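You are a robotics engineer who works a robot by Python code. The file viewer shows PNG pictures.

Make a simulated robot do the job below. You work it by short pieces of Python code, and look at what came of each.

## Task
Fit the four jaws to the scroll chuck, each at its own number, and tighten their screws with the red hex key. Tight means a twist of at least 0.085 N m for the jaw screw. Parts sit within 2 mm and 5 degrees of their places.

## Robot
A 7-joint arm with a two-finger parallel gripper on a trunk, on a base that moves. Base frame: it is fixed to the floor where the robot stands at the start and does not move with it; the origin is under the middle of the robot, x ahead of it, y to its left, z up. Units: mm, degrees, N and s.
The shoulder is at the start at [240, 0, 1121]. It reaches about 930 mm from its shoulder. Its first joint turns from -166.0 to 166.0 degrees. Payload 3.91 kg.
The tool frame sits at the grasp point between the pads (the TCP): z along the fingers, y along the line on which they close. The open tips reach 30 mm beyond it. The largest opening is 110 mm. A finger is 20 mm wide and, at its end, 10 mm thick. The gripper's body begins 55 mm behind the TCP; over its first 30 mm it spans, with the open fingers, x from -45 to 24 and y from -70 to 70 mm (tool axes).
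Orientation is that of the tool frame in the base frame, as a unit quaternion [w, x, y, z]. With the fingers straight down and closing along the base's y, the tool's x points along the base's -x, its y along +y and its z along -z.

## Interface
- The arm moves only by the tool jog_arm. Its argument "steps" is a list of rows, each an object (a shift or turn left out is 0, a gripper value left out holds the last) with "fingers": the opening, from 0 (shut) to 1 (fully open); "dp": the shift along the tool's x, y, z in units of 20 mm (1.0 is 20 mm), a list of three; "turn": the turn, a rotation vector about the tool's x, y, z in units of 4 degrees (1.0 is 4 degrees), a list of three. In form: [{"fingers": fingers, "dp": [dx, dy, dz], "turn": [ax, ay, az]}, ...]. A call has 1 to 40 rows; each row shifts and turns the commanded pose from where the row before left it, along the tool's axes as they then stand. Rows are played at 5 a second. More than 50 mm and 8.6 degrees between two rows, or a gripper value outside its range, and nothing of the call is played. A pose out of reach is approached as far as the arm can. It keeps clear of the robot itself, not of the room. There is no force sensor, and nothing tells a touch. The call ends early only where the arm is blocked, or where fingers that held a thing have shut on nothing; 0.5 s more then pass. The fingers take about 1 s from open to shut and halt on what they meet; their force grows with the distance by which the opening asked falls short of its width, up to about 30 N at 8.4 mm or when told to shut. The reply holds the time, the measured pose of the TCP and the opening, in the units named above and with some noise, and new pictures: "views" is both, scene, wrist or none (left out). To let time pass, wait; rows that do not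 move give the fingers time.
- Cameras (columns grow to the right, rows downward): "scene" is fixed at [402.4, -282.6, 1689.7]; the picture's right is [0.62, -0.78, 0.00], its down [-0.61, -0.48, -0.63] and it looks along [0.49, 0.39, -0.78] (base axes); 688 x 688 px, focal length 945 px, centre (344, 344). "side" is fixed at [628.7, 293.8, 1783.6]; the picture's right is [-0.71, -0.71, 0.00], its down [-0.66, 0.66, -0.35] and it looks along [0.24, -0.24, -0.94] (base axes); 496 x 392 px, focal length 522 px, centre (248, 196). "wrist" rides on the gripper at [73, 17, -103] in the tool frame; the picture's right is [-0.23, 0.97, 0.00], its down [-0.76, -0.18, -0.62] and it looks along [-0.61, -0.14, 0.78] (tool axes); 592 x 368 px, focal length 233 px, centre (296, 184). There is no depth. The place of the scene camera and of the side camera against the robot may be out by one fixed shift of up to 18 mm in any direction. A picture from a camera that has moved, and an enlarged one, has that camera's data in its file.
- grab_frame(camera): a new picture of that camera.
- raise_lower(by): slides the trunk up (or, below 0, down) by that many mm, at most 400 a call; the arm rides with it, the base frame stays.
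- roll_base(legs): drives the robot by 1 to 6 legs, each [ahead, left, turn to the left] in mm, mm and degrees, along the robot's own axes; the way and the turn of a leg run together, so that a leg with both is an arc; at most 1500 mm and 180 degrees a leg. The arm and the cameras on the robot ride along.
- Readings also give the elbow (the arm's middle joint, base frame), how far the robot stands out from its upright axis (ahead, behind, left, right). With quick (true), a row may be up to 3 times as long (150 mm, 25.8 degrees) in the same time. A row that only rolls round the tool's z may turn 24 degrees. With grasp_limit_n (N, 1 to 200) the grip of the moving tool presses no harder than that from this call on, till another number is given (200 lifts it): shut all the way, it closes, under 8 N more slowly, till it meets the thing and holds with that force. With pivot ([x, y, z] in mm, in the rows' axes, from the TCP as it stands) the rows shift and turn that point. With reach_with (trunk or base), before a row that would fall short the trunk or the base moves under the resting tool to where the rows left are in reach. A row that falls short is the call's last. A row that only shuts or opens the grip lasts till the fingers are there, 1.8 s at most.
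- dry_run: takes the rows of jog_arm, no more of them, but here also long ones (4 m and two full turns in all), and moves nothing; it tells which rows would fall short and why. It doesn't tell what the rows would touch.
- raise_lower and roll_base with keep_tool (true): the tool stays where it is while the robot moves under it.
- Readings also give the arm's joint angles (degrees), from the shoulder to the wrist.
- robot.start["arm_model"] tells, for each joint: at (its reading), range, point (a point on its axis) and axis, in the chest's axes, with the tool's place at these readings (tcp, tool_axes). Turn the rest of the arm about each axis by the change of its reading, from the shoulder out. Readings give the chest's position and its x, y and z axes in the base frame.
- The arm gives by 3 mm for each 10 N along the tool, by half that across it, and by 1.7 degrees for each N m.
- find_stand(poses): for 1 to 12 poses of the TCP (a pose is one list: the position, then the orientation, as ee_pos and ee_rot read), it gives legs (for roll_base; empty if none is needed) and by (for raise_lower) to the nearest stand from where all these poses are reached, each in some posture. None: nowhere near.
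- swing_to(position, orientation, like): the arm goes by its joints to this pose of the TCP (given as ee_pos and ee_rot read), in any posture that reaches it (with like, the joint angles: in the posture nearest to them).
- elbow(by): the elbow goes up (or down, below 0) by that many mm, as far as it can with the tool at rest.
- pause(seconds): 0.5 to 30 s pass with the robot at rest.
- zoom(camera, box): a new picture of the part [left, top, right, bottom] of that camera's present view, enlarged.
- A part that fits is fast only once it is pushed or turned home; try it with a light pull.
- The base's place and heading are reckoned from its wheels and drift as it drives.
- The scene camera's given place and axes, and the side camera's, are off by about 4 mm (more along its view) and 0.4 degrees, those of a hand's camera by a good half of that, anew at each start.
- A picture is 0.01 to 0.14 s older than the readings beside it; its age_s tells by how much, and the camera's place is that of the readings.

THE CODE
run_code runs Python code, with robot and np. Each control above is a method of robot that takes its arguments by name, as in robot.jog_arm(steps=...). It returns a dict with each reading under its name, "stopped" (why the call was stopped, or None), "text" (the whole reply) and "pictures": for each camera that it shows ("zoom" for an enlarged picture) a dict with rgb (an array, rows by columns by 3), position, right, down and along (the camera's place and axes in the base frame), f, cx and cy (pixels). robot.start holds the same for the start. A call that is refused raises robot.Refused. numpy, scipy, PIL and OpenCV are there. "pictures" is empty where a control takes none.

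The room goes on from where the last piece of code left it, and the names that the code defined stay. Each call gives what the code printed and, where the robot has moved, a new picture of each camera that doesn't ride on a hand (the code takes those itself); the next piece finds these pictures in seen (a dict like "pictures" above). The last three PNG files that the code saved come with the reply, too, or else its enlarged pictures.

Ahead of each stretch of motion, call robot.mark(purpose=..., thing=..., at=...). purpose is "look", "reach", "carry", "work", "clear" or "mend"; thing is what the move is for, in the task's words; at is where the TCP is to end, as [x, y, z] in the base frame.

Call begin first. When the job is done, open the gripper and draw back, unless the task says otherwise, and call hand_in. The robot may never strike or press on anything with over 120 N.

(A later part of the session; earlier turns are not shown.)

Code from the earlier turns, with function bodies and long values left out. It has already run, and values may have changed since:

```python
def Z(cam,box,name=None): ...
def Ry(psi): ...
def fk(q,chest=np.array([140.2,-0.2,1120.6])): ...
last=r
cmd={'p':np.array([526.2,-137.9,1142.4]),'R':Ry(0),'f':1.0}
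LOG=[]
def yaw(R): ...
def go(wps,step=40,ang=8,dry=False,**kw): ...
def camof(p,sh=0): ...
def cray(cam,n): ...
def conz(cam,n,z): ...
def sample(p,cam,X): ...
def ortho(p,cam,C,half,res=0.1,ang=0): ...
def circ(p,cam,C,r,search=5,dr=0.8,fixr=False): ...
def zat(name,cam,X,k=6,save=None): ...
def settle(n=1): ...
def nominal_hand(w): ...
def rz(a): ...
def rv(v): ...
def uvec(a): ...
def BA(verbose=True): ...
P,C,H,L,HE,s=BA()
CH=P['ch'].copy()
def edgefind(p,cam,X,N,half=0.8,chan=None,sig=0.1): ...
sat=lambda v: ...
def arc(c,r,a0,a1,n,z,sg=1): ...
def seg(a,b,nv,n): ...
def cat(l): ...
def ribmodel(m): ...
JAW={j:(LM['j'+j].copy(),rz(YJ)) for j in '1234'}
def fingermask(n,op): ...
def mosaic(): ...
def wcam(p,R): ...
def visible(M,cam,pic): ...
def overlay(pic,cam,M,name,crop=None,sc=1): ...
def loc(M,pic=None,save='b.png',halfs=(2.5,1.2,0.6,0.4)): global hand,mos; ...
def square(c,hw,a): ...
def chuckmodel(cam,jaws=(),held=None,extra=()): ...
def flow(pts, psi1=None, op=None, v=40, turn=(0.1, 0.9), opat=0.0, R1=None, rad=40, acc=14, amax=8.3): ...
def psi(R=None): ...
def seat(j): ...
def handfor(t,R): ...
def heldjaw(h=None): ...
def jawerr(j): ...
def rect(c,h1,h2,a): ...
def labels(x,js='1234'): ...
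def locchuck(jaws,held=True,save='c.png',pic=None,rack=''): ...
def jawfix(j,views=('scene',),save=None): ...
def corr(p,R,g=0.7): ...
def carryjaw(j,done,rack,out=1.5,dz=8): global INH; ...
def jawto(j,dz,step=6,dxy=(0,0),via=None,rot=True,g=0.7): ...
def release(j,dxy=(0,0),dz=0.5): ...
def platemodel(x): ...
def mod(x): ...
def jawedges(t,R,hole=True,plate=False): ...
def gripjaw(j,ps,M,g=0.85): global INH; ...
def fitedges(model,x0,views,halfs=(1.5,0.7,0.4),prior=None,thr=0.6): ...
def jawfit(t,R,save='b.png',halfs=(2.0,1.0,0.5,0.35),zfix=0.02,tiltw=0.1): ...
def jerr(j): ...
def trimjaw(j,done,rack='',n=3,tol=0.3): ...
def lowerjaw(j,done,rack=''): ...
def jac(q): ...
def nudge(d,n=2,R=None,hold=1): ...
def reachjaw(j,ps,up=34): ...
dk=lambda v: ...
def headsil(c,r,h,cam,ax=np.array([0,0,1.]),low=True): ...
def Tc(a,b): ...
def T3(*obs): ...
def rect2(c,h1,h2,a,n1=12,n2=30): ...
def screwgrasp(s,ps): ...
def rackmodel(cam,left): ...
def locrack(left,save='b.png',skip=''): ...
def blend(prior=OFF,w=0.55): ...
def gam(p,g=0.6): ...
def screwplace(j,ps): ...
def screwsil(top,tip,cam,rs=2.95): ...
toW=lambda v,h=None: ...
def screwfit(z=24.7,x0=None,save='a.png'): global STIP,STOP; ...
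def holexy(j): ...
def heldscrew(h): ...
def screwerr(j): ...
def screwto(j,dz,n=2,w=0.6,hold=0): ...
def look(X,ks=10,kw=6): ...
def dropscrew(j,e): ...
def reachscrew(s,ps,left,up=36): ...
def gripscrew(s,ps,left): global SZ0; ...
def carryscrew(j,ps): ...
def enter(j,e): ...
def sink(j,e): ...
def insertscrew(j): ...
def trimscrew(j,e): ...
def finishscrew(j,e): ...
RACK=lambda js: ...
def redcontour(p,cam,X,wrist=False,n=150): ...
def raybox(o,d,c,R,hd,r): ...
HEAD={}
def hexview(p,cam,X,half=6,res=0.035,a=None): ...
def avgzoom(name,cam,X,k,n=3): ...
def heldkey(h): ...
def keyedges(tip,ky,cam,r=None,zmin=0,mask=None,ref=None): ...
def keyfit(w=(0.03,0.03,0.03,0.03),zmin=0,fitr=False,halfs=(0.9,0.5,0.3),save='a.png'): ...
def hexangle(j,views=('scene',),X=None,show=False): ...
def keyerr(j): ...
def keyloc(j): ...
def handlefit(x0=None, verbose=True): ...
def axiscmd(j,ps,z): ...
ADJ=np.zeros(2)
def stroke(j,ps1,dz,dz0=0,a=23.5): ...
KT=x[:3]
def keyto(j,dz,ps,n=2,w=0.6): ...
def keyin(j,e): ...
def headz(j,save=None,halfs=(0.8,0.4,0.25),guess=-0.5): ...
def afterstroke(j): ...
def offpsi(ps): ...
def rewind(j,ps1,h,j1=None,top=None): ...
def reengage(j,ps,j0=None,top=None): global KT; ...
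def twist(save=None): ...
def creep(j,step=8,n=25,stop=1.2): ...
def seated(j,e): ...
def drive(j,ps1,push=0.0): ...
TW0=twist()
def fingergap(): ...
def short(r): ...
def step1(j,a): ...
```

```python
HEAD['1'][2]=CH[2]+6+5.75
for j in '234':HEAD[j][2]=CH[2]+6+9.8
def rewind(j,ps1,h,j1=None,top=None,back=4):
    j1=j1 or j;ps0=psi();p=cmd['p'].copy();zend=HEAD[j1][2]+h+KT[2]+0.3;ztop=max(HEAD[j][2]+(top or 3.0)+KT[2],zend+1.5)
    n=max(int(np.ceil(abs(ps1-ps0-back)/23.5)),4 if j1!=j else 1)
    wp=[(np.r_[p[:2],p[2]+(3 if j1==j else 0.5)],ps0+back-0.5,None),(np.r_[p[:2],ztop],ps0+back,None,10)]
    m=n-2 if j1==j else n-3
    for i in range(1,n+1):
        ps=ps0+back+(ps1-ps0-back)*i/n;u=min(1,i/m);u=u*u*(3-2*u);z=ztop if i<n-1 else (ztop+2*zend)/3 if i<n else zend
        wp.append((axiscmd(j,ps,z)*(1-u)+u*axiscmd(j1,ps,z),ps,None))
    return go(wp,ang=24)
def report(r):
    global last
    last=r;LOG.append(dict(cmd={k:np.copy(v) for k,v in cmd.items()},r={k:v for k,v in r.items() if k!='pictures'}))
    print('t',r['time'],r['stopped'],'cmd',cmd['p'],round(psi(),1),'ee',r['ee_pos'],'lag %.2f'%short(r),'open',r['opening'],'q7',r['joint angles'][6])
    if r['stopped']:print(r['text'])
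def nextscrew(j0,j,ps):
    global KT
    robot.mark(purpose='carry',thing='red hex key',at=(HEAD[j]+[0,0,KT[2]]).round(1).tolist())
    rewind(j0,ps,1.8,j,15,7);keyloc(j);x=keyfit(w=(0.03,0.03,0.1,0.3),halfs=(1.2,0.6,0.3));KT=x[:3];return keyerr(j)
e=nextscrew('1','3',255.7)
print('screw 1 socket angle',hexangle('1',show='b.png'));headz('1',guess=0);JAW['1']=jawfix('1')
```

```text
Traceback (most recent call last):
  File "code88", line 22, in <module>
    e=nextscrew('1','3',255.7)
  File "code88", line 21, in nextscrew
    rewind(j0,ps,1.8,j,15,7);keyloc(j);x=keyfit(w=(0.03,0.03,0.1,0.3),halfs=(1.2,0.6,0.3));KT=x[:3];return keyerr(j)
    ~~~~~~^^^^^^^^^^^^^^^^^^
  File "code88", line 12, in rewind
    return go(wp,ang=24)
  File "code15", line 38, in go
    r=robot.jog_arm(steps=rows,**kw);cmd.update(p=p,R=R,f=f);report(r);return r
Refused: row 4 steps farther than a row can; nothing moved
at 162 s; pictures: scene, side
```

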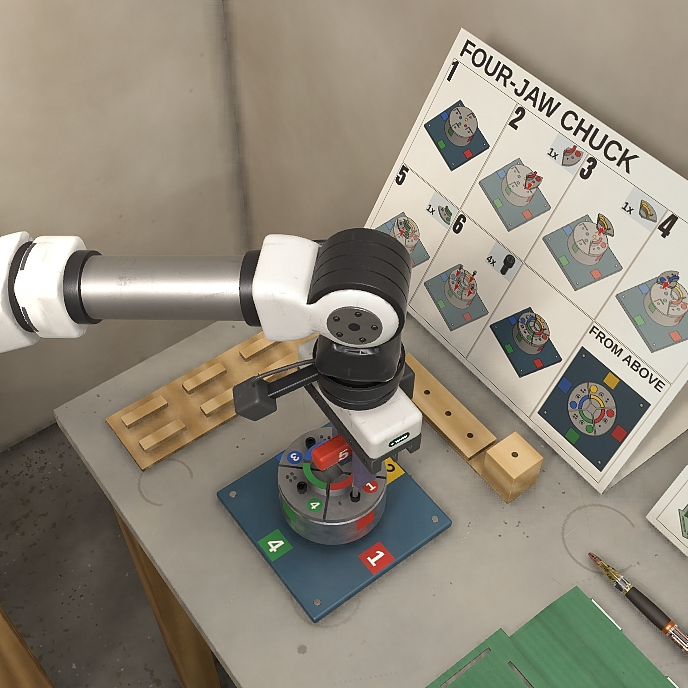

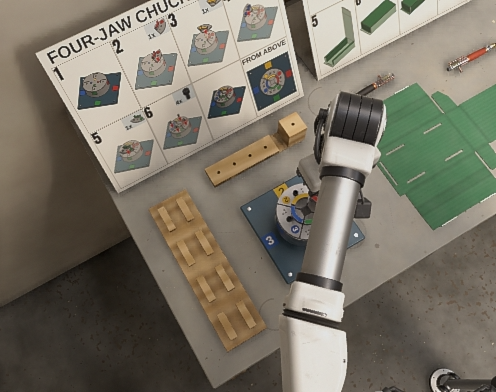

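```python
def rewind(j,ps1,h,j1=None,top=None,back=4):
    j1=j1 or j;ps0=psi();p=cmd['p'].copy();zend=HEAD[j1][2]+h+KT[2]+0.3;ztop=max(HEAD[j][2]+(top or 3.0)+KT[2],zend+1.5)
    n=int(np.ceil(abs(ps1-ps0-back)/23.5))
    wp=[(np.r_[p[:2],p[2]+(3 if j1==j else 0.5)],ps0+back-0.5,None),(np.r_[p[:2],ztop],ps0+back,None,10)]
    for i in range(1,n+1):
        ps=ps0+back+(ps1-ps0-back)*i/n;u=np.clip((i-1)/(n-3),0,1);u=u*u*(3-2*u);z=ztop if i<n-1 else (ztop+2*zend)/3 if i<n else zend
        if j1!=j and i>=n-1:z=ztop-(ztop-zend)*(0.2 if i<n else 0.6)
        wp.append((axiscmd(j,ps,z)*(1-u)+u*axiscmd(j1,ps,z),ps,None))
    if j1!=j:return go(wp+[(axiscmd(j1,ps1,zend),ps1,None)],ang=24,quick=True)
    return go(wp,ang=24)
e=nextscrew('1','3',255.7)
print('screw 1 socket angle',hexangle('1',show='b.png'));headz('1',guess=0);JAW['1']=jawfix('1')
```

```text
t 165.7 None cmd [ 772.7   49.6 1027. ] 255.7 ee [773.2, 48.3, 1025.4] lag -0.08 open 15.7 q7 -121.1
hand [ 771.14   46.65 1025.68] yaw -104.36 tilt [-0.11 -0.16] | minus cmd [-1.56 -2.94 -1.32] [-0.16  0.11 -0.06] | vs reading [-1.78  0.04  0.24  0.07  0.14 -0.12] (0.064, 173, 235)
key tip minus head [-0.2  -0.38  0.78] key angle 15.8
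key tip in tool [ 0.26  0.33 78.86  0.13  2.92] (0.018, 103, 110)
key tip minus head [0.49 0.12 1.12] key angle 15.8
screw 1 socket angle (50.8, 0.66, 0.21)
head top over the plate 5.76 r 4.90 (0.023, 53, 53)
jaw 1 minus seat [-0.2   0.23  0.05] [ 0.01 -0.02  0.1 ] (0.022, 147, 153)
at 166 s; pictures: scene, side, a.png, b.png
```

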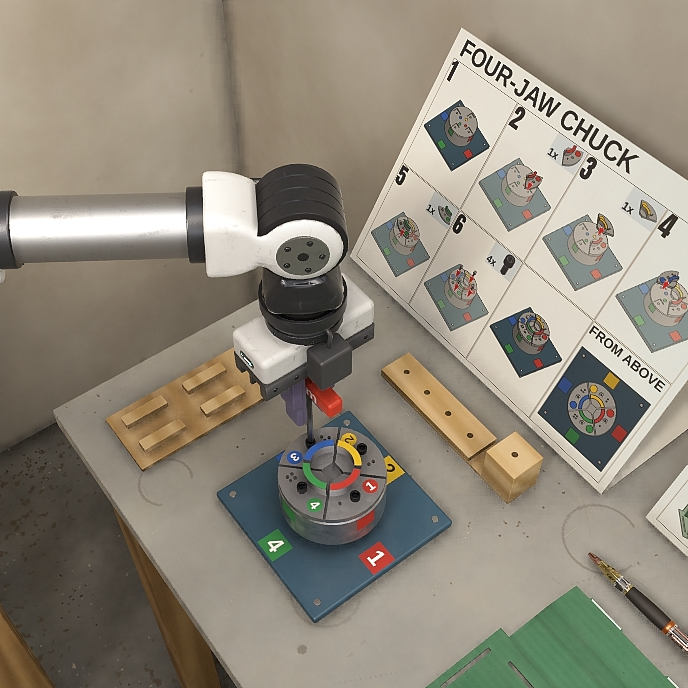

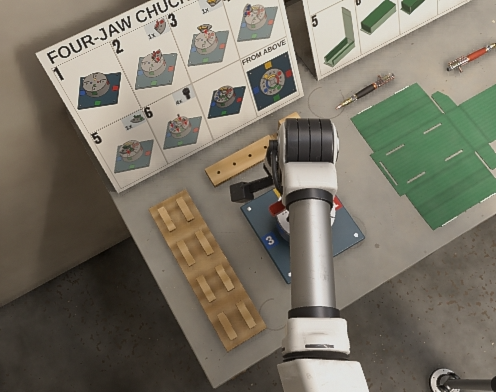

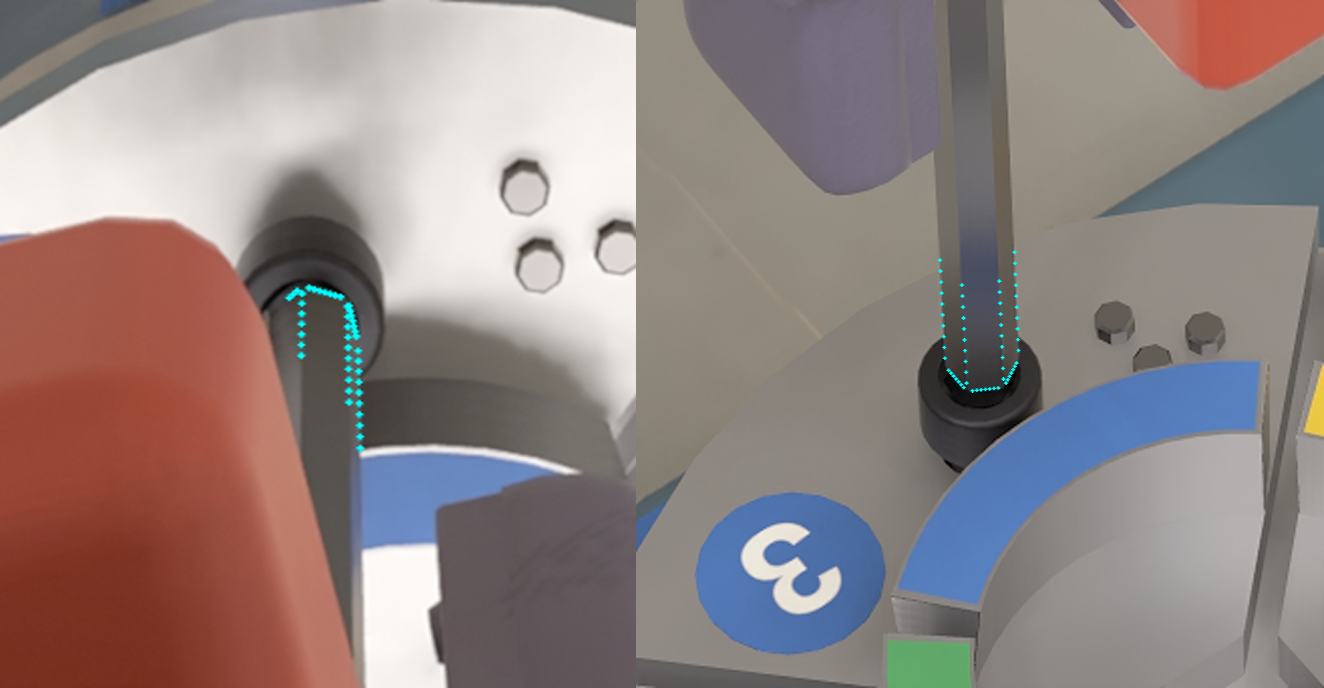

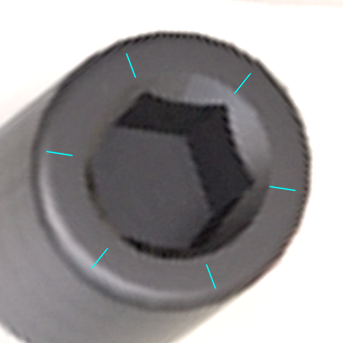

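```python
def run(j,ps1,push=0.0):
    a=psi()-ps1-5;drive(j,ps1,push);HEAD[j][2]-=a/360;print('counted height %.2f'%(HEAD[j][2]-CH[2]-6));z=headz(j,'b.png',guess=-0.1)
    return abs(z-HEAD[j][2])<0.55 and last['opening']<15.85
def reengage(j,ps):
    global KT
    rewind(j,ps,1.6);e=keyloc(j)
    x=keyfit(w=(0.03,0.03,0.1,0.3),halfs=(1.2,0.6,0.3));KT=x[:3];e=keyerr(j)
    e=keyin(j,e);ok=seated(j,e);print('seated',ok)
    if not ok:look(HEAD[j],14,8)
    return ok
robot.mark(purpose='work',thing='jaw screw',at=(HEAD['3']+[0,0,KT[2]-7]).round(1).tolist())
headz('3',guess=0)
e=keyin('3',e);ok=seated('3',e)
if not ok:look(HEAD['3'],14,8)
ok=ok and run('3',-24,0.6) and reengage('3',281) and run('3',-24);print(ok)
```

```text
head top over the plate 9.66 r 4.89 (0.002, 25, 25)
t 166.6 None cmd [ 772.38   49.52 1021.79] 255.7 ee [772.2, 48.2, 1021.7] lag -0.06 open 15.7 q7 -121.2
hand [ 770.46   46.36 1021.43] yaw -104.47 tilt [-0.05 -0.09] | minus cmd [-1.92 -3.16 -0.36] [-0.09  0.05 -0.17] | vs reading [-1.69 -1.1  -0.25 -0.09 -0.09 -0.17] (0.064, 176, 230)
key tip minus head [-0.1  -0.08 -3.13] key angle 15.7
t 169.6 None cmd [ 772.49   48.38 1019.99] -24.0 ee [771.9, 48.1, 1022.5] lag -0.58 open 15.7 q7 155.7
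counted height 9.04
head top over the plate 8.90 r 4.88 (0.018, 24, 24)
t 173.0 None cmd [ 772.05   48.97 1025.7 ] 281.0 ee [773.5, 48.2, 1024.4] lag -0.47 open 15.7 q7 -146.4
hand [ 771.15   45.72 1025.44] yaw -79.42 tilt [-0.02 -0.16] | minus cmd [-0.9  -3.25 -0.26] [-0.16  0.02 -0.42] | vs reading [-2.22 -0.92  0.49 -0.12 -0.03 -0.13] (0.061, 174, 231)
key tip minus head [ 0.53 -0.67  1.64] key angle 40.8
key tip in tool [ 0.64  0.57 78.74  1.37  2.9 ] (0.021, 94, 97)
key tip minus head [ 0.69 -0.25  1.76] key angle 40.8
t 173.8 None cmd [ 771.6    49.13 1019.84] 281.0 ee [773.8, 47.3, 1021.2] lag -0.42 open 15.7 q7 -146.5
hand [ 770.65   46.18 1020.44] yaw -79.40 tilt [-0.03 -0.21] | minus cmd [-0.96 -2.95  0.6 ] [-0.21  0.03 -0.4 ] | vs reading [-0.53 -0.32 -1.08 -0.04  0.06 -0.08] (0.061, 177, 235)
key tip minus head [ 0.17  0.14 -3.24] key angle 40.8
seated True
t 176.9 None cmd [ 772.74   48.01 1019.63] -24.0 ee [773.4, 47.9, 1019.1] lag -0.48 open 15.7 q7 155.4
counted height 8.20
head top over the plate 8.07 r 4.89 (0.011, 23, 23)
True
at 177 s; pictures: scene, side, a.png, b.png
```

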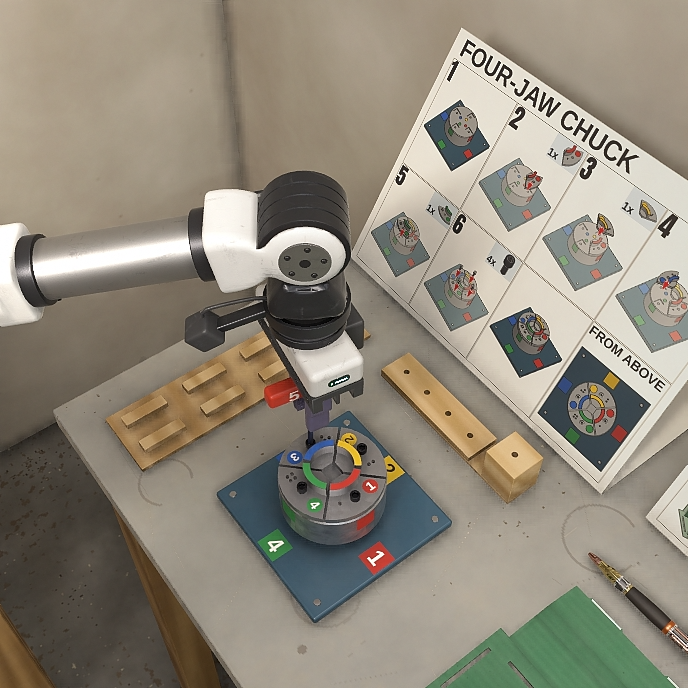

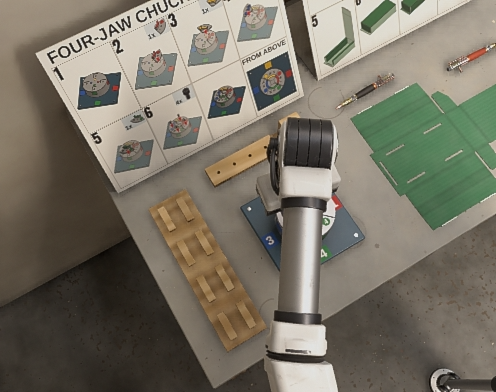

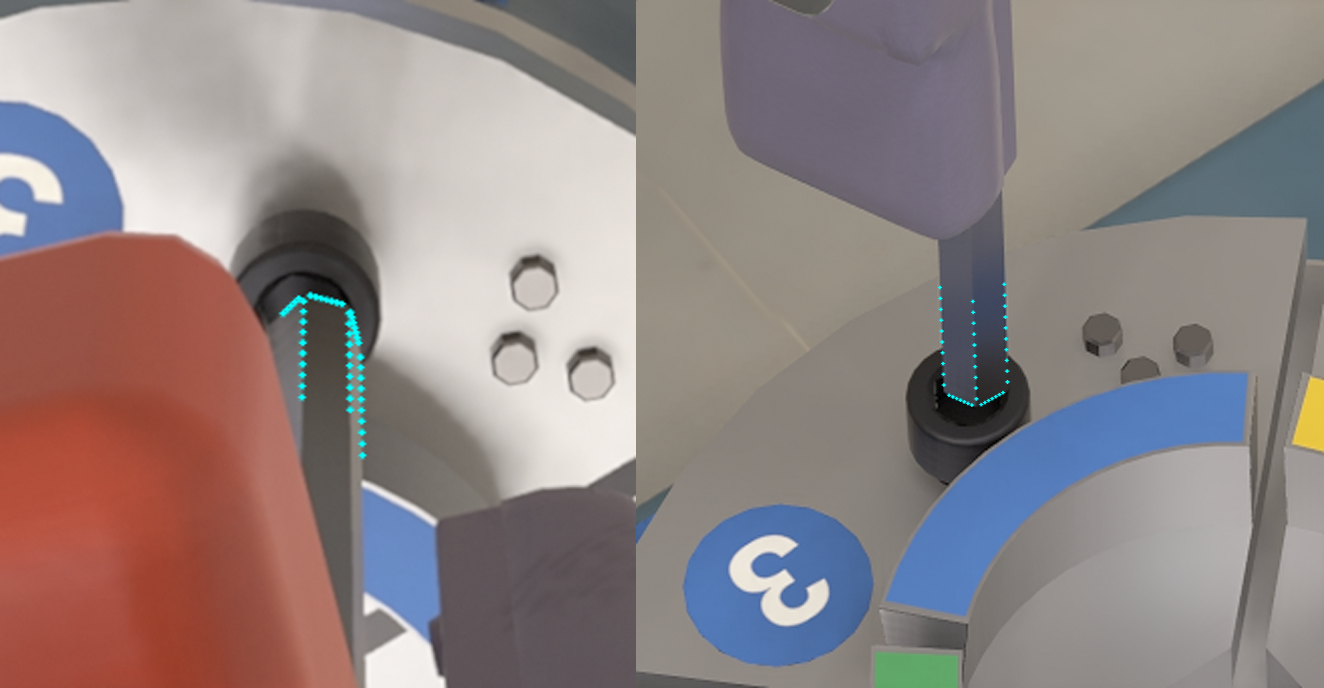

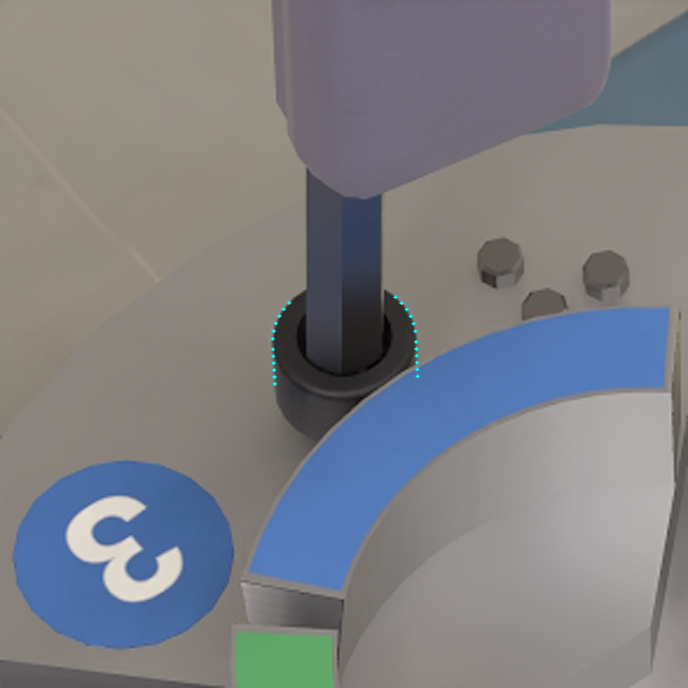

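```python
def axiscmd(j,ps,z,k=1.0): return np.r_[(HEAD[j]-Ry(ps)@(k*KT+(1-k)*np.array([-0.4,0,KT[2]]))-offpsi(ps))[:2]+ADJ,z]
def stroke(j,ps1,dz,dz0=0,a=23.5,tail=()):
    ps0=psi();z0=cmd['p'][2];n=int(np.ceil(abs(ps1-ps0)/a))
    wp=[(axiscmd(j,ps0+(ps1-ps0)*t,z0+dz0+dz*t,1-0.6*t),ps0+(ps1-ps0)*t,None) for t in np.arange(1,n+1)/n]
    d=cmd['p']-wp[0][0];wp=[(p+d*max(0,1-(i+1)/3),ps,o) for i,(p,ps,o) in enumerate(wp)]
    return go(wp+[(axiscmd(j,ps,z0+dz0+dz,0.4),ps,None) for ps in tail],ang=24)
ok=reengage('3',281) and run('3',-24) and reengage('3',281) and run('3',-24);print(ok)
```

```text
t 180.3 None cmd [ 771.89   48.55 1024.75] 281.0 ee [772.4, 48.1, 1023.0] lag -0.45 open 15.7 q7 -145.4
hand [ 769.86   46.81 1023.47] yaw -79.43 tilt [-0.05 -0.13] | minus cmd [-2.03 -1.74 -1.28] [-0.13  0.05 -0.43] | vs reading [-1.61 -0.33  0.69 -0.14 -0.01 -0.16] (0.065, 180, 232)
key tip minus head [-0.64  0.88  0.62] key angle 40.8
key tip in tool [ 1.91  0.57 78.99  0.2   2.92] (0.02, 94, 97)
key tip minus head [-0.88  2.14  0.37] key angle 40.8
t 180.7 None cmd [ 772.5    47.06 1024.75] 281.0 ee [773.5, 46.3, 1024.4] lag -0.43 open 15.7 q7 -145.5
hand [ 771.32   45.34 1023.2 ] yaw -79.40 tilt [-0.1  -0.12] | minus cmd [-1.18 -1.71 -1.55] [-0.12  0.1  -0.4 ] | vs reading [-1.53 -0.38 -0.97 -0.07  0.03 -0.2 ] (0.061, 178, 232)
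key tip minus head [0.52 0.68 0.1 ] key angle 40.8
t 181.6 None cmd [ 772.17   46.62 1020.55] 281.0 ee [773.0, 46.2, 1019.3] lag -0.51 open 15.7 q7 -145.8
hand [ 771.37   43.98 1019.59] yaw -79.42 tilt [-0.17  0.01] | minus cmd [-0.8  -2.63 -0.96] [ 0.    0.17 -0.42] | vs reading [-1.11 -0.6  -0.37 -0.03 -0.02 -0.11] (0.058, 191, 234)
key tip minus head [ 0.46 -0.51 -3.51] key angle 40.8
seated True
t 184.6 None cmd [ 772.78   48.37 1019.05] -24.0 ee [773.5, 47.8, 1019.0] lag -0.14 open 15.7 q7 155.2
counted height 7.37
head top over the plate 7.23 r 4.89 (0.002, 22, 22)
t 188.1 None cmd [ 772.13   47.3  1024.16] 281.0 ee [773.1, 47.4, 1022.9] lag -0.40 open 15.7 q7 -145.9
hand [ 771.09   45.04 1022.93] yaw -79.39 tilt [-0.08 -0.08] | minus cmd [-1.04 -2.26 -1.23] [-0.08  0.08 -0.39] | vs reading [-2.09 -0.34  0.75 -0.18  0.04 -0.17] (0.07, 173, 232)
key tip minus head [0.31 0.43 0.66] key angle 40.8
key tip in tool [ 0.88  0.75 78.53  1.68  2.88] (0.029, 93, 98)
key tip minus head [ 0.68 -0.56  1.12] key angle 40.8
t 188.8 None cmd [ 771.69   47.66 1018.94] 281.0 ee [771.6, 47.5, 1019.0] lag -0.17 open 15.7 q7 -146.3
hand [ 769.9    45.45 1018.55] yaw -79.33 tilt [ 0.12 -0.03] | minus cmd [-1.79 -2.21 -0.39] [-0.03 -0.12 -0.33] | vs reading [-1.52 -0.65  0.49 -0.14 -0.07 -0.1 ] (0.06, 183, 236)
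key tip minus head [-0.23 -0.08 -3.25] key angle 40.9
seated True
t 191.8 None cmd [ 772.37   48.47 1017.76] -24.0 ee [771.9, 47.8, 1018.7] lag -0.28 open 15.7 q7 155.3
counted height 6.54
head top over the plate 6.40 r 4.89 (0.003, 21, 21)
True
at 192 s; pictures: scene, side, a.png, b.png
```

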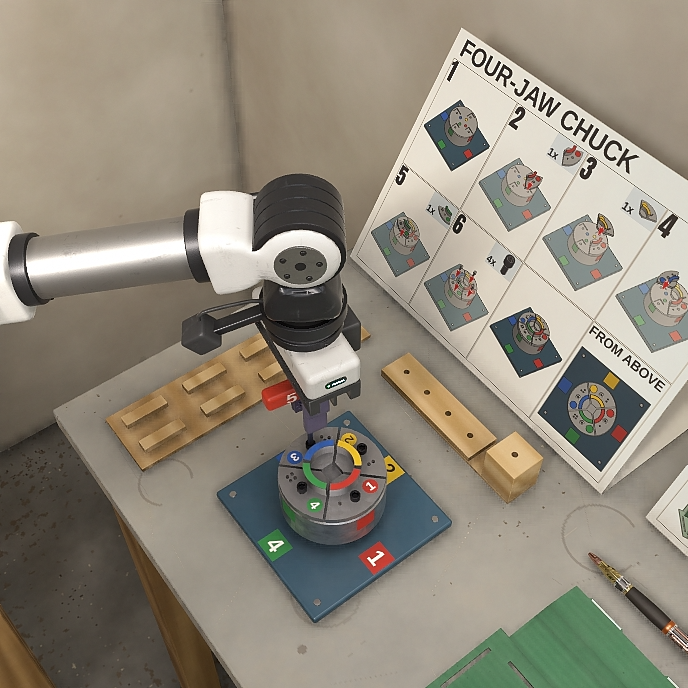

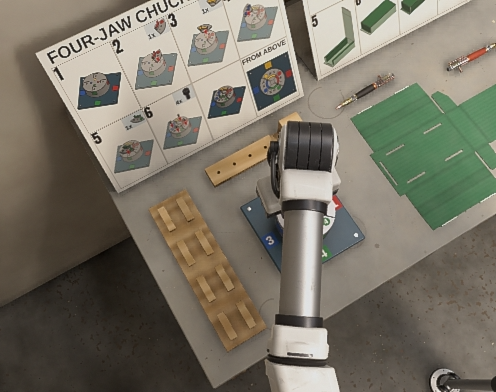

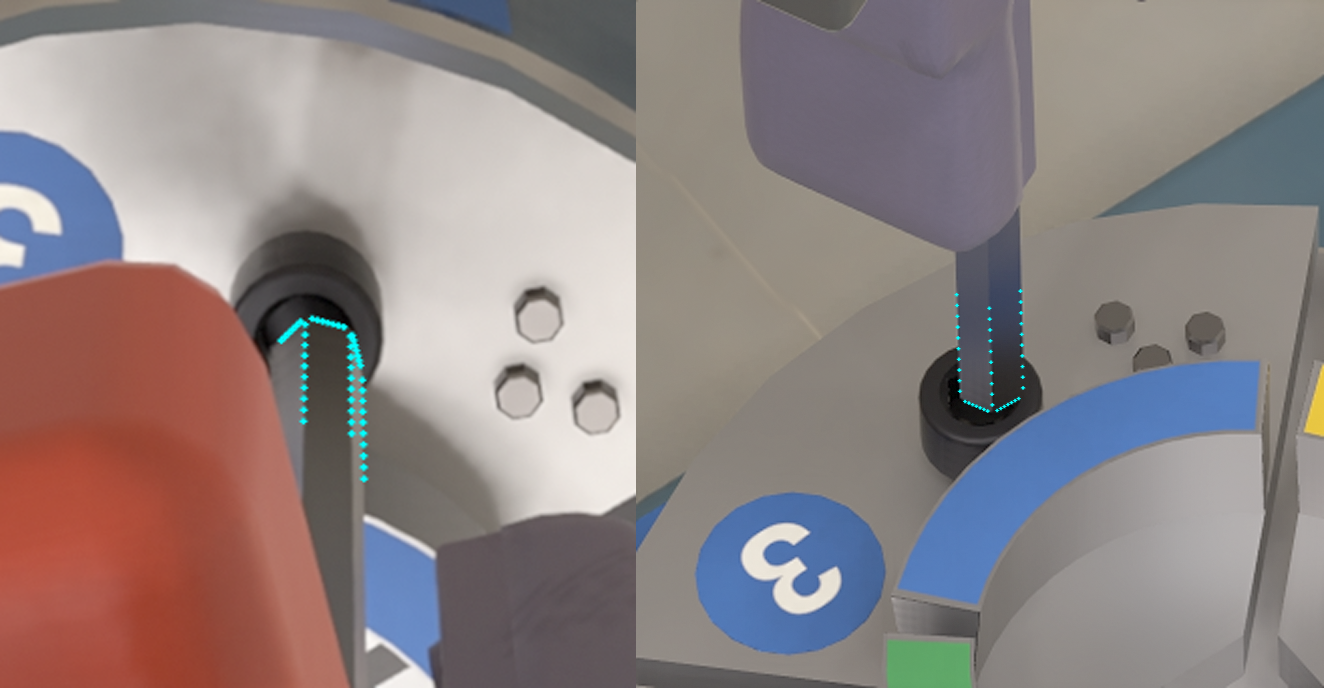

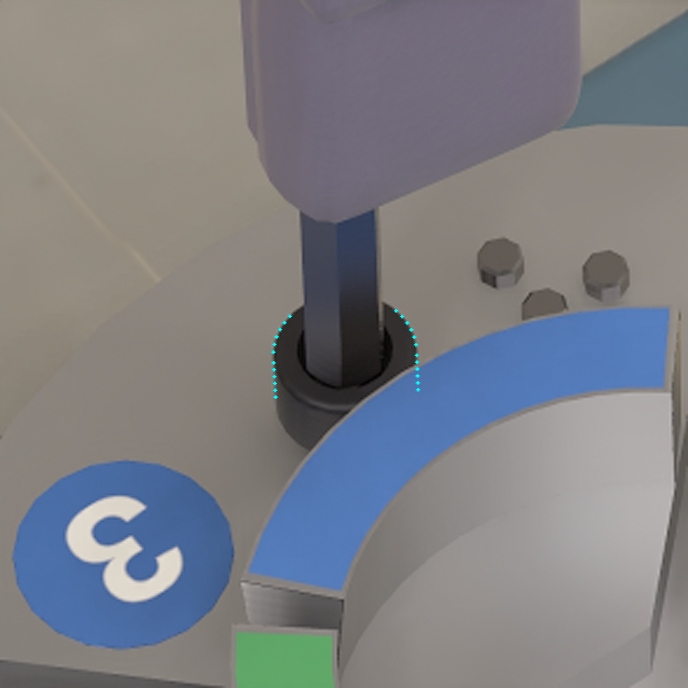

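```python
def reengage(j,ps):
    global KT
    rewind(j,ps,2.1);e=keyloc(j)
    x=keyfit(w=(0.03,0.03,0.1,0.3),halfs=(1.5,0.7,0.3));KT=x[:3];e=keyerr(j)
    e=keyin(j,e);ok=seated(j,e);print('seated',ok)
    if not ok:look(HEAD[j],14,8)
    return ok
def tw():
    t=twist('b.png')-TW0;print('  psi %.1f twist'%psi(),t,'opening',last['opening'],'gap %.2f'%fingergap(),'lag %.2f'%short(last));return t
def tighten(j,ps_seat,lim=-34):
    global TW0
    TW0=twist();tw();a=psi()-ps_seat-5;drive(j,ps_seat,0.3);HEAD[j][2]=max(HEAD[j][2]-a/360,CH[2]+6+5.88);t=tw();a=14
    while t[1]>-1.6 and last['opening']<16.1 and psi()-a>=lim:
        go([(cmd['p'],psi()-a,None)],ang=7.2);t=tw();a=7 if t[1]<-0.45 else 12
    headz(j,guess=-0.1)
if reengage('3',281):tighten('3',4)
```

```text
t 195.3 None cmd [ 771.76   48.28 1023.37] 281.0 ee [771.5, 46.2, 1023.2] lag -0.43 open 15.7 q7 -145.9
hand [ 770.09   44.89 1021.63] yaw -79.45 tilt [-0.01 -0.04] | minus cmd [-1.67 -3.39 -1.74] [-0.04  0.01 -0.45] | vs reading [-1.2  -0.3  -0.36  0.03  0.09 -0.22] (0.056, 185, 234)
key tip minus head [-0.23 -0.65  0.66] key angle 40.8
key tip in tool [ 0.48  0.43 78.23  0.63  2.91] (0.025, 92, 98)
key tip minus head [-0.47 -1.11  0.96] key angle 40.8
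t 195.7 None cmd [ 772.09   49.06 1023.31] 281.0 ee [771.8, 47.3, 1021.2] lag -0.44 open 15.7 q7 -145.8
hand [ 770.9    45.75 1021.3 ] yaw -79.40 tilt [-0.02 -0.09] | minus cmd [-1.19 -3.3  -2.01] [-0.09  0.02 -0.4 ] | vs reading [-2.23  0.33 -0.77 -0.04 -0.04 -0.1 ] (0.058, 184, 233)
key tip minus head [ 0.32 -0.3   0.63] key angle 40.8
t 196.6 None cmd [ 771.88   49.26 1018.58] 281.0 ee [771.9, 46.3, 1018.2] lag -0.42 open 15.7 q7 -145.8
hand [ 770.62   46.19 1017.45] yaw -79.44 tilt [-0.05 -0.09] | minus cmd [-1.26 -3.07 -1.13] [-0.09  0.05 -0.44] | vs reading [-0.25 -1.05 -0.96 -0.16  0.11 -0.  ] (0.059, 187, 234)
key tip minus head [ 0.    0.12 -3.22] key angle 40.8
seated True
  psi 281.0 twist [0.   0.02] opening 15.7 gap 15.50 lag -0.42
t 199.5 None cmd [ 772.41   48.61 1016.4 ] 4.0 ee [773.6, 48.4, 1016.5] lag -0.14 open 15.7 q7 127.1
  psi 4.0 twist [-0.24 -0.29] opening 15.7 gap 15.48 lag -0.14
t 200.3 None cmd [ 772.41   48.61 1016.4 ] -10.0 ee [773.6, 48.8, 1016.4] lag 0.18 open 15.7 q7 140.8
  psi -10.0 twist [-0.62 -0.48] opening 15.7 gap 15.50 lag 0.18
t 200.8 None cmd [ 772.41   48.61 1016.4 ] -17.0 ee [773.7, 48.9, 1016.3] lag -0.15 open 15.8 q7 148.2
  psi -17.0 twist [-1.78 -1.78] opening 15.8 gap 15.88 lag -0.15
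head top over the plate 5.64 r 4.89 (0.003, 20, 20)
at 201 s; pictures: scene, side, a.png, b.png
```

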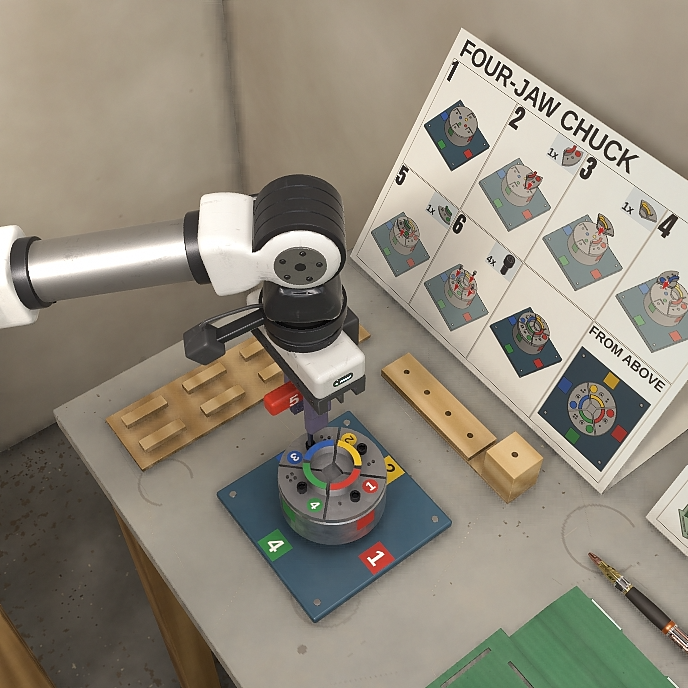

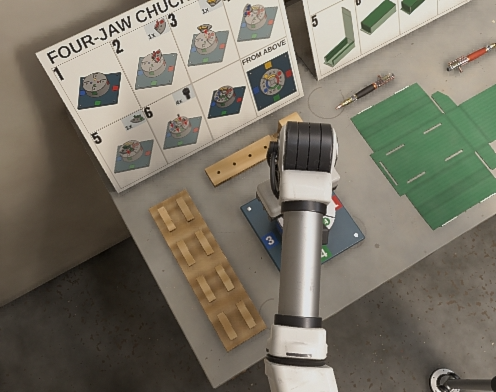

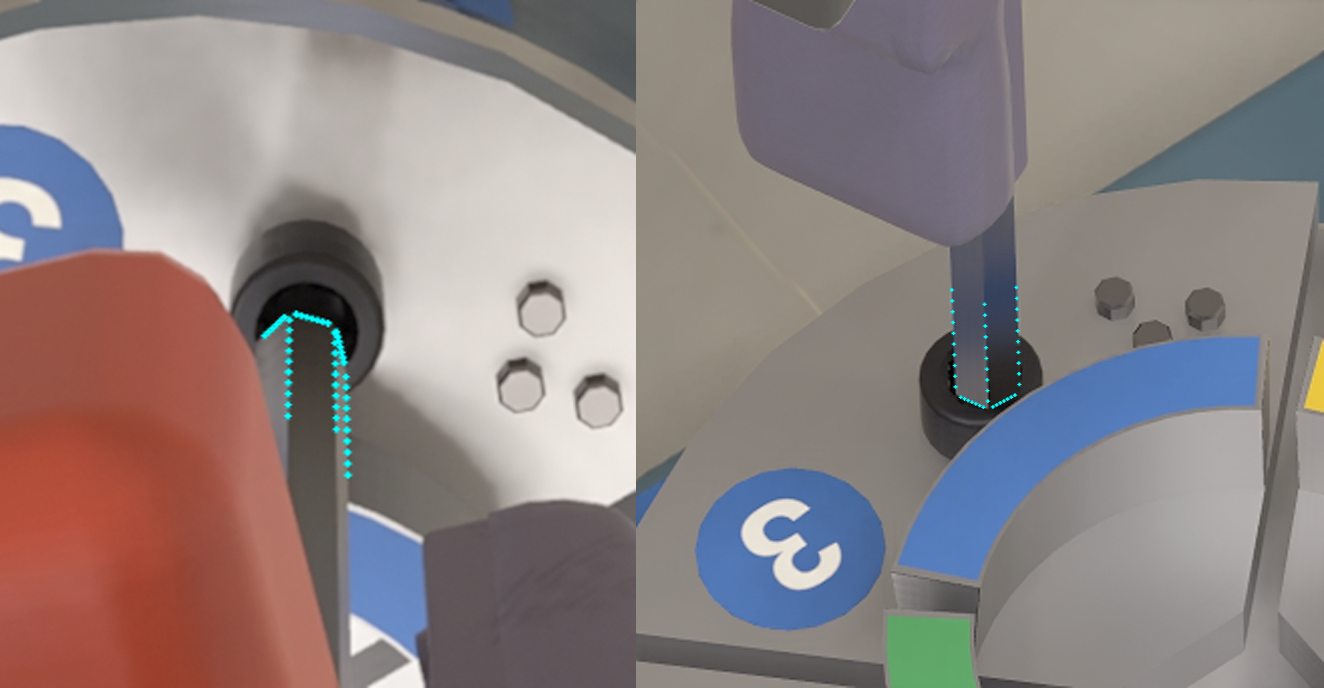

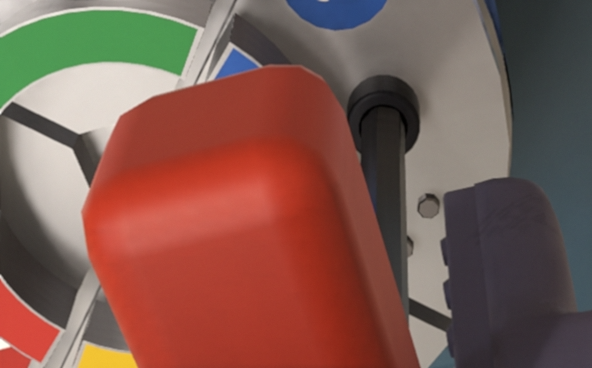

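```python
def nextscrew(j0,j,ps):
    global KT
    robot.mark(purpose='carry',thing='red hex key',at=(HEAD[j]+[0,0,KT[2]]).round(1).tolist())
    rewind(j0,ps,2.1,j,15,7);keyloc(j);x=keyfit(w=(0.03,0.03,0.1,0.3),halfs=(1.5,0.7,0.3));KT=x[:3];return keyerr(j)
print(hexangle('4'),hexangle('2'))
e=nextscrew('3','4',285.7)
```

```text
(44.4, 0.61, 0.18) (45.8, 0.65, 0.2)
t 204.4 None cmd [ 729.37   23.42 1026.33] 285.7 ee [729.2, 23.7, 1023.5] lag -0.32 open 15.6 q7 -157.3
hand [ 727.58   21.44 1023.98] yaw -74.60 tilt [-0.03  0.01] | minus cmd [-1.79 -1.98 -2.35] [ 0.01  0.03 -0.3 ] | vs reading [-1.62 -1.65 -0.73  0.02 -0.05 -0.05] (0.071, 392, 494)
key tip minus head [-0.38  0.83  0.05] key angle 45.6
key tip in tool [ 0.49 -0.44 77.68  0.2   2.93] (0.037, 83, 97)
key tip minus head [-1.23  0.61  0.59] key angle 45.6
at 204 s; pictures: scene, side, a.png
```

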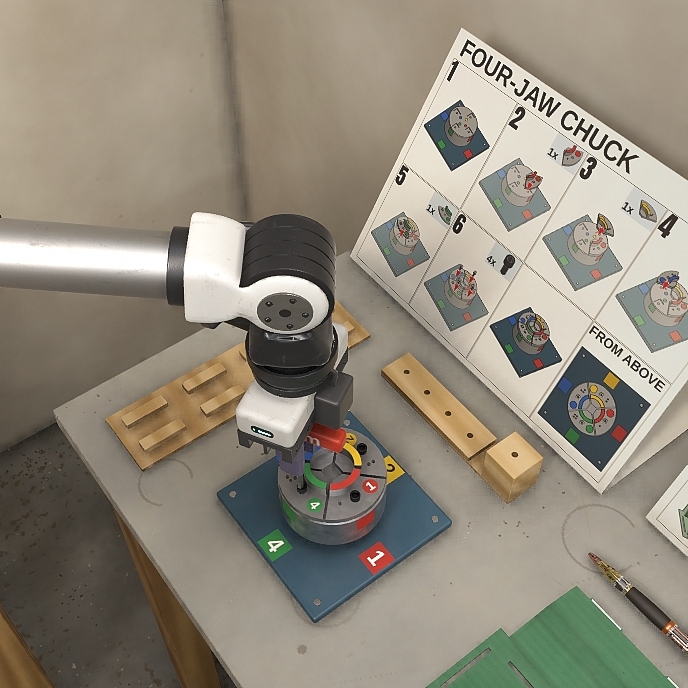

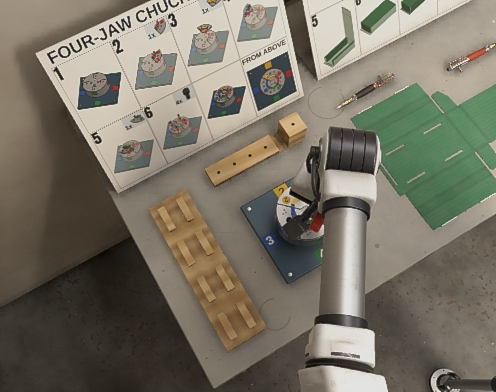

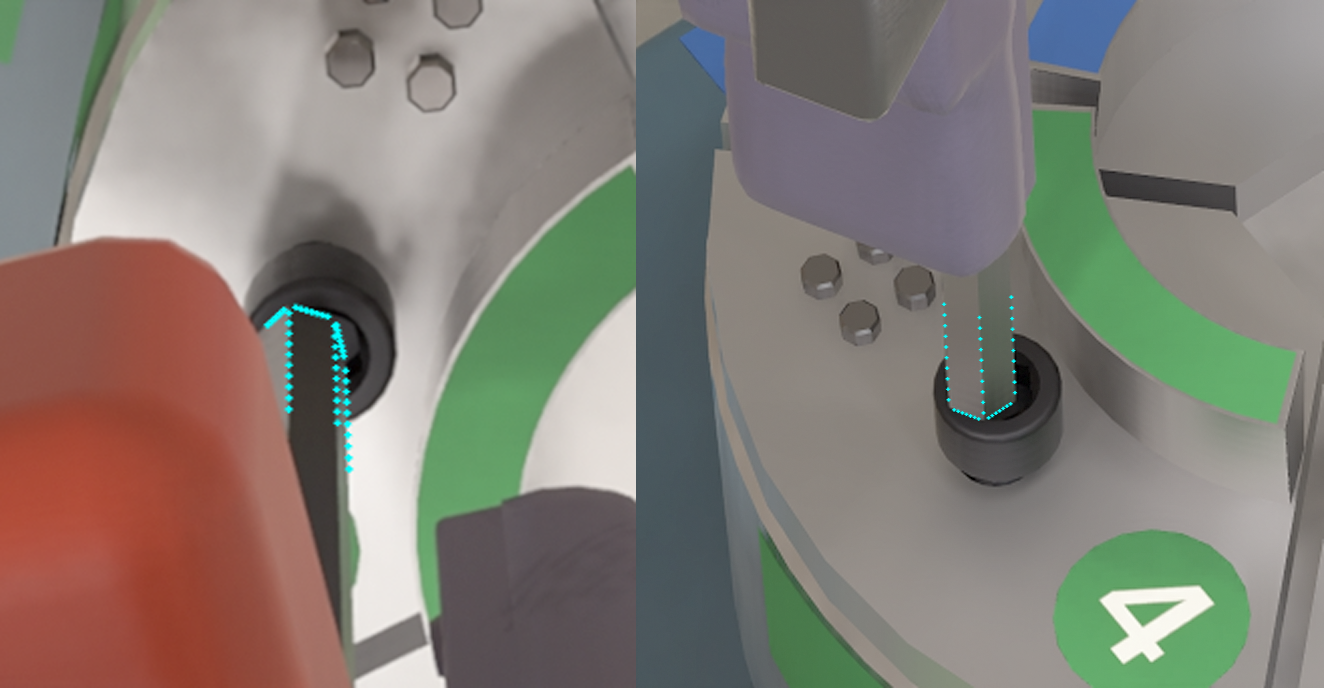

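```python
ZO=-1.7
def drive(j,ps1,push=0.0):
    dz=-(psi()-ps1)/360;z0=HEAD[j][2]-3.3+KT[2]-push-0.4*ZO;return stroke(j,ps1,dz,z0-cmd['p'][2])
def reengage(j,ps):
    global KT,ZO
    rewind(j,ps,1.0-ZO);e=keyloc(j);ZO=0.5*ZO+0.5*(hand[0][2]-cmd['p'][2])
    x=keyfit(w=(0.03,0.03,0.1,0.3),halfs=(1.5,0.7,0.3));KT=x[:3];e=keyerr(j)
    e=keyin(j,e);ok=seated(j,e);print('seated',ok)
    if not ok:look(HEAD[j],14,8)
    return ok
robot.mark(purpose='work',thing='jaw screw',at=(HEAD['4']+[0,0,KT[2]-7]).round(1).tolist())
headz('4',guess=0)
e=keyin('4',e);ok=seated('4',e)
if not ok:look(HEAD['4'],14,8)
ok=ok and run('4',-26,0.6) and reengage('4',279) and run('4',-26);print(ok)
if ok:keyloc('4')
```

```text
head top over the plate 9.67 r 4.89 (0.024, 36, 37)
t 204.8 None cmd [ 730.23   22.99 1026.33] 285.7 ee [730.9, 23.1, 1023.8] lag -0.23 open 15.6 q7 -157.4
hand [ 728.42   20.63 1023.56] yaw -74.58 tilt [-0.09 -0.  ] | minus cmd [-1.81 -2.36 -2.77] [-0.    0.09 -0.28] | vs reading [-1.05 -1.69  0.1   0.05 -0.05 -0.15] (0.074, 389, 493)
key tip minus head [-0.47 -0.22  0.17] key angle 45.6
t 205.7 None cmd [ 730.54   23.13 1022.06] 285.7 ee [731.8, 22.8, 1020.3] lag -0.22 open 15.6 q7 -157.5
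hand [ 728.72   20.62 1020.5 ] yaw -74.65 tilt [-0.08  0.02] | minus cmd [-1.82 -2.51 -1.56] [ 0.02  0.08 -0.35] | vs reading [-1.52 -0.4  -0.32 -0.05  0.04 -0.14] (0.069, 382, 491)
key tip minus head [-0.15 -0.2  -2.89] key angle 45.6
t 208.9 None cmd [ 729.75   23.67 1019.3 ] -26.0 ee [730.2, 23.7, 1019.1] lag -0.34 open 15.6 q7 150.0
counted height 8.95
head top over the plate 8.77 r 4.90 (0.026, 44, 45)
t 212.3 None cmd [ 730.17   23.58 1025.54] 279.0 ee [731.0, 22.8, 1023.5] lag -0.25 open 15.6 q7 -150.6
hand [ 728.92   20.91 1023.06] yaw -81.31 tilt [ 0.02 -0.07] | minus cmd [-1.25 -2.67 -2.48] [-0.07 -0.02 -0.31] | vs reading [-1.17 -0.82 -0.51  0.05 -0.03 -0.14] (0.081, 365, 515)
key tip minus head [0.23 0.04 0.52] key angle 38.9
key tip in tool [ 0.6  -0.33 77.38  0.12  2.92] (0.03, 94, 107)
key tip minus head [0.32 0.17 0.82] key angle 38.9
t 213.2 None cmd [ 729.96   23.47 1020.62] 279.0 ee [729.7, 23.2, 1019.0] lag -0.50 open 15.6 q7 -150.7
hand [ 728.25   20.83 1019.14] yaw -81.49 tilt [ 0.04 -0.05] | minus cmd [-1.71 -2.64 -1.48] [-0.05 -0.04 -0.49] | vs reading [-2.32 -0.26  1.16 -0.06 -0.04 -0.13] (0.079, 360, 505)
key tip minus head [-0.32  0.12 -3.09] key angle 38.7
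seated True
t 216.3 None cmd [ 729.78   23.61 1018.92] -26.0 ee [728.8, 22.9, 1018.7] lag -0.51 open 15.6 q7 150.0
counted height 8.11
head top over the plate 7.94 r 4.89 (0.026, 45, 46)
True
hand [ 728.05   20.41 1017.98] yaw -26.53 tilt [0.35 0.06] | minus cmd [-1.72 -3.2  -0.95] [ 0.07 -0.35 -0.53] | vs reading [-0.48 -0.87 -0.25  0.05 -0.02 -0.27] (0.049, 268, 306)
key tip minus head [-0.37 -0.72 -3.43] key angle 33.7
at 216 s; pictures: scene, side, a.png, b.png
```

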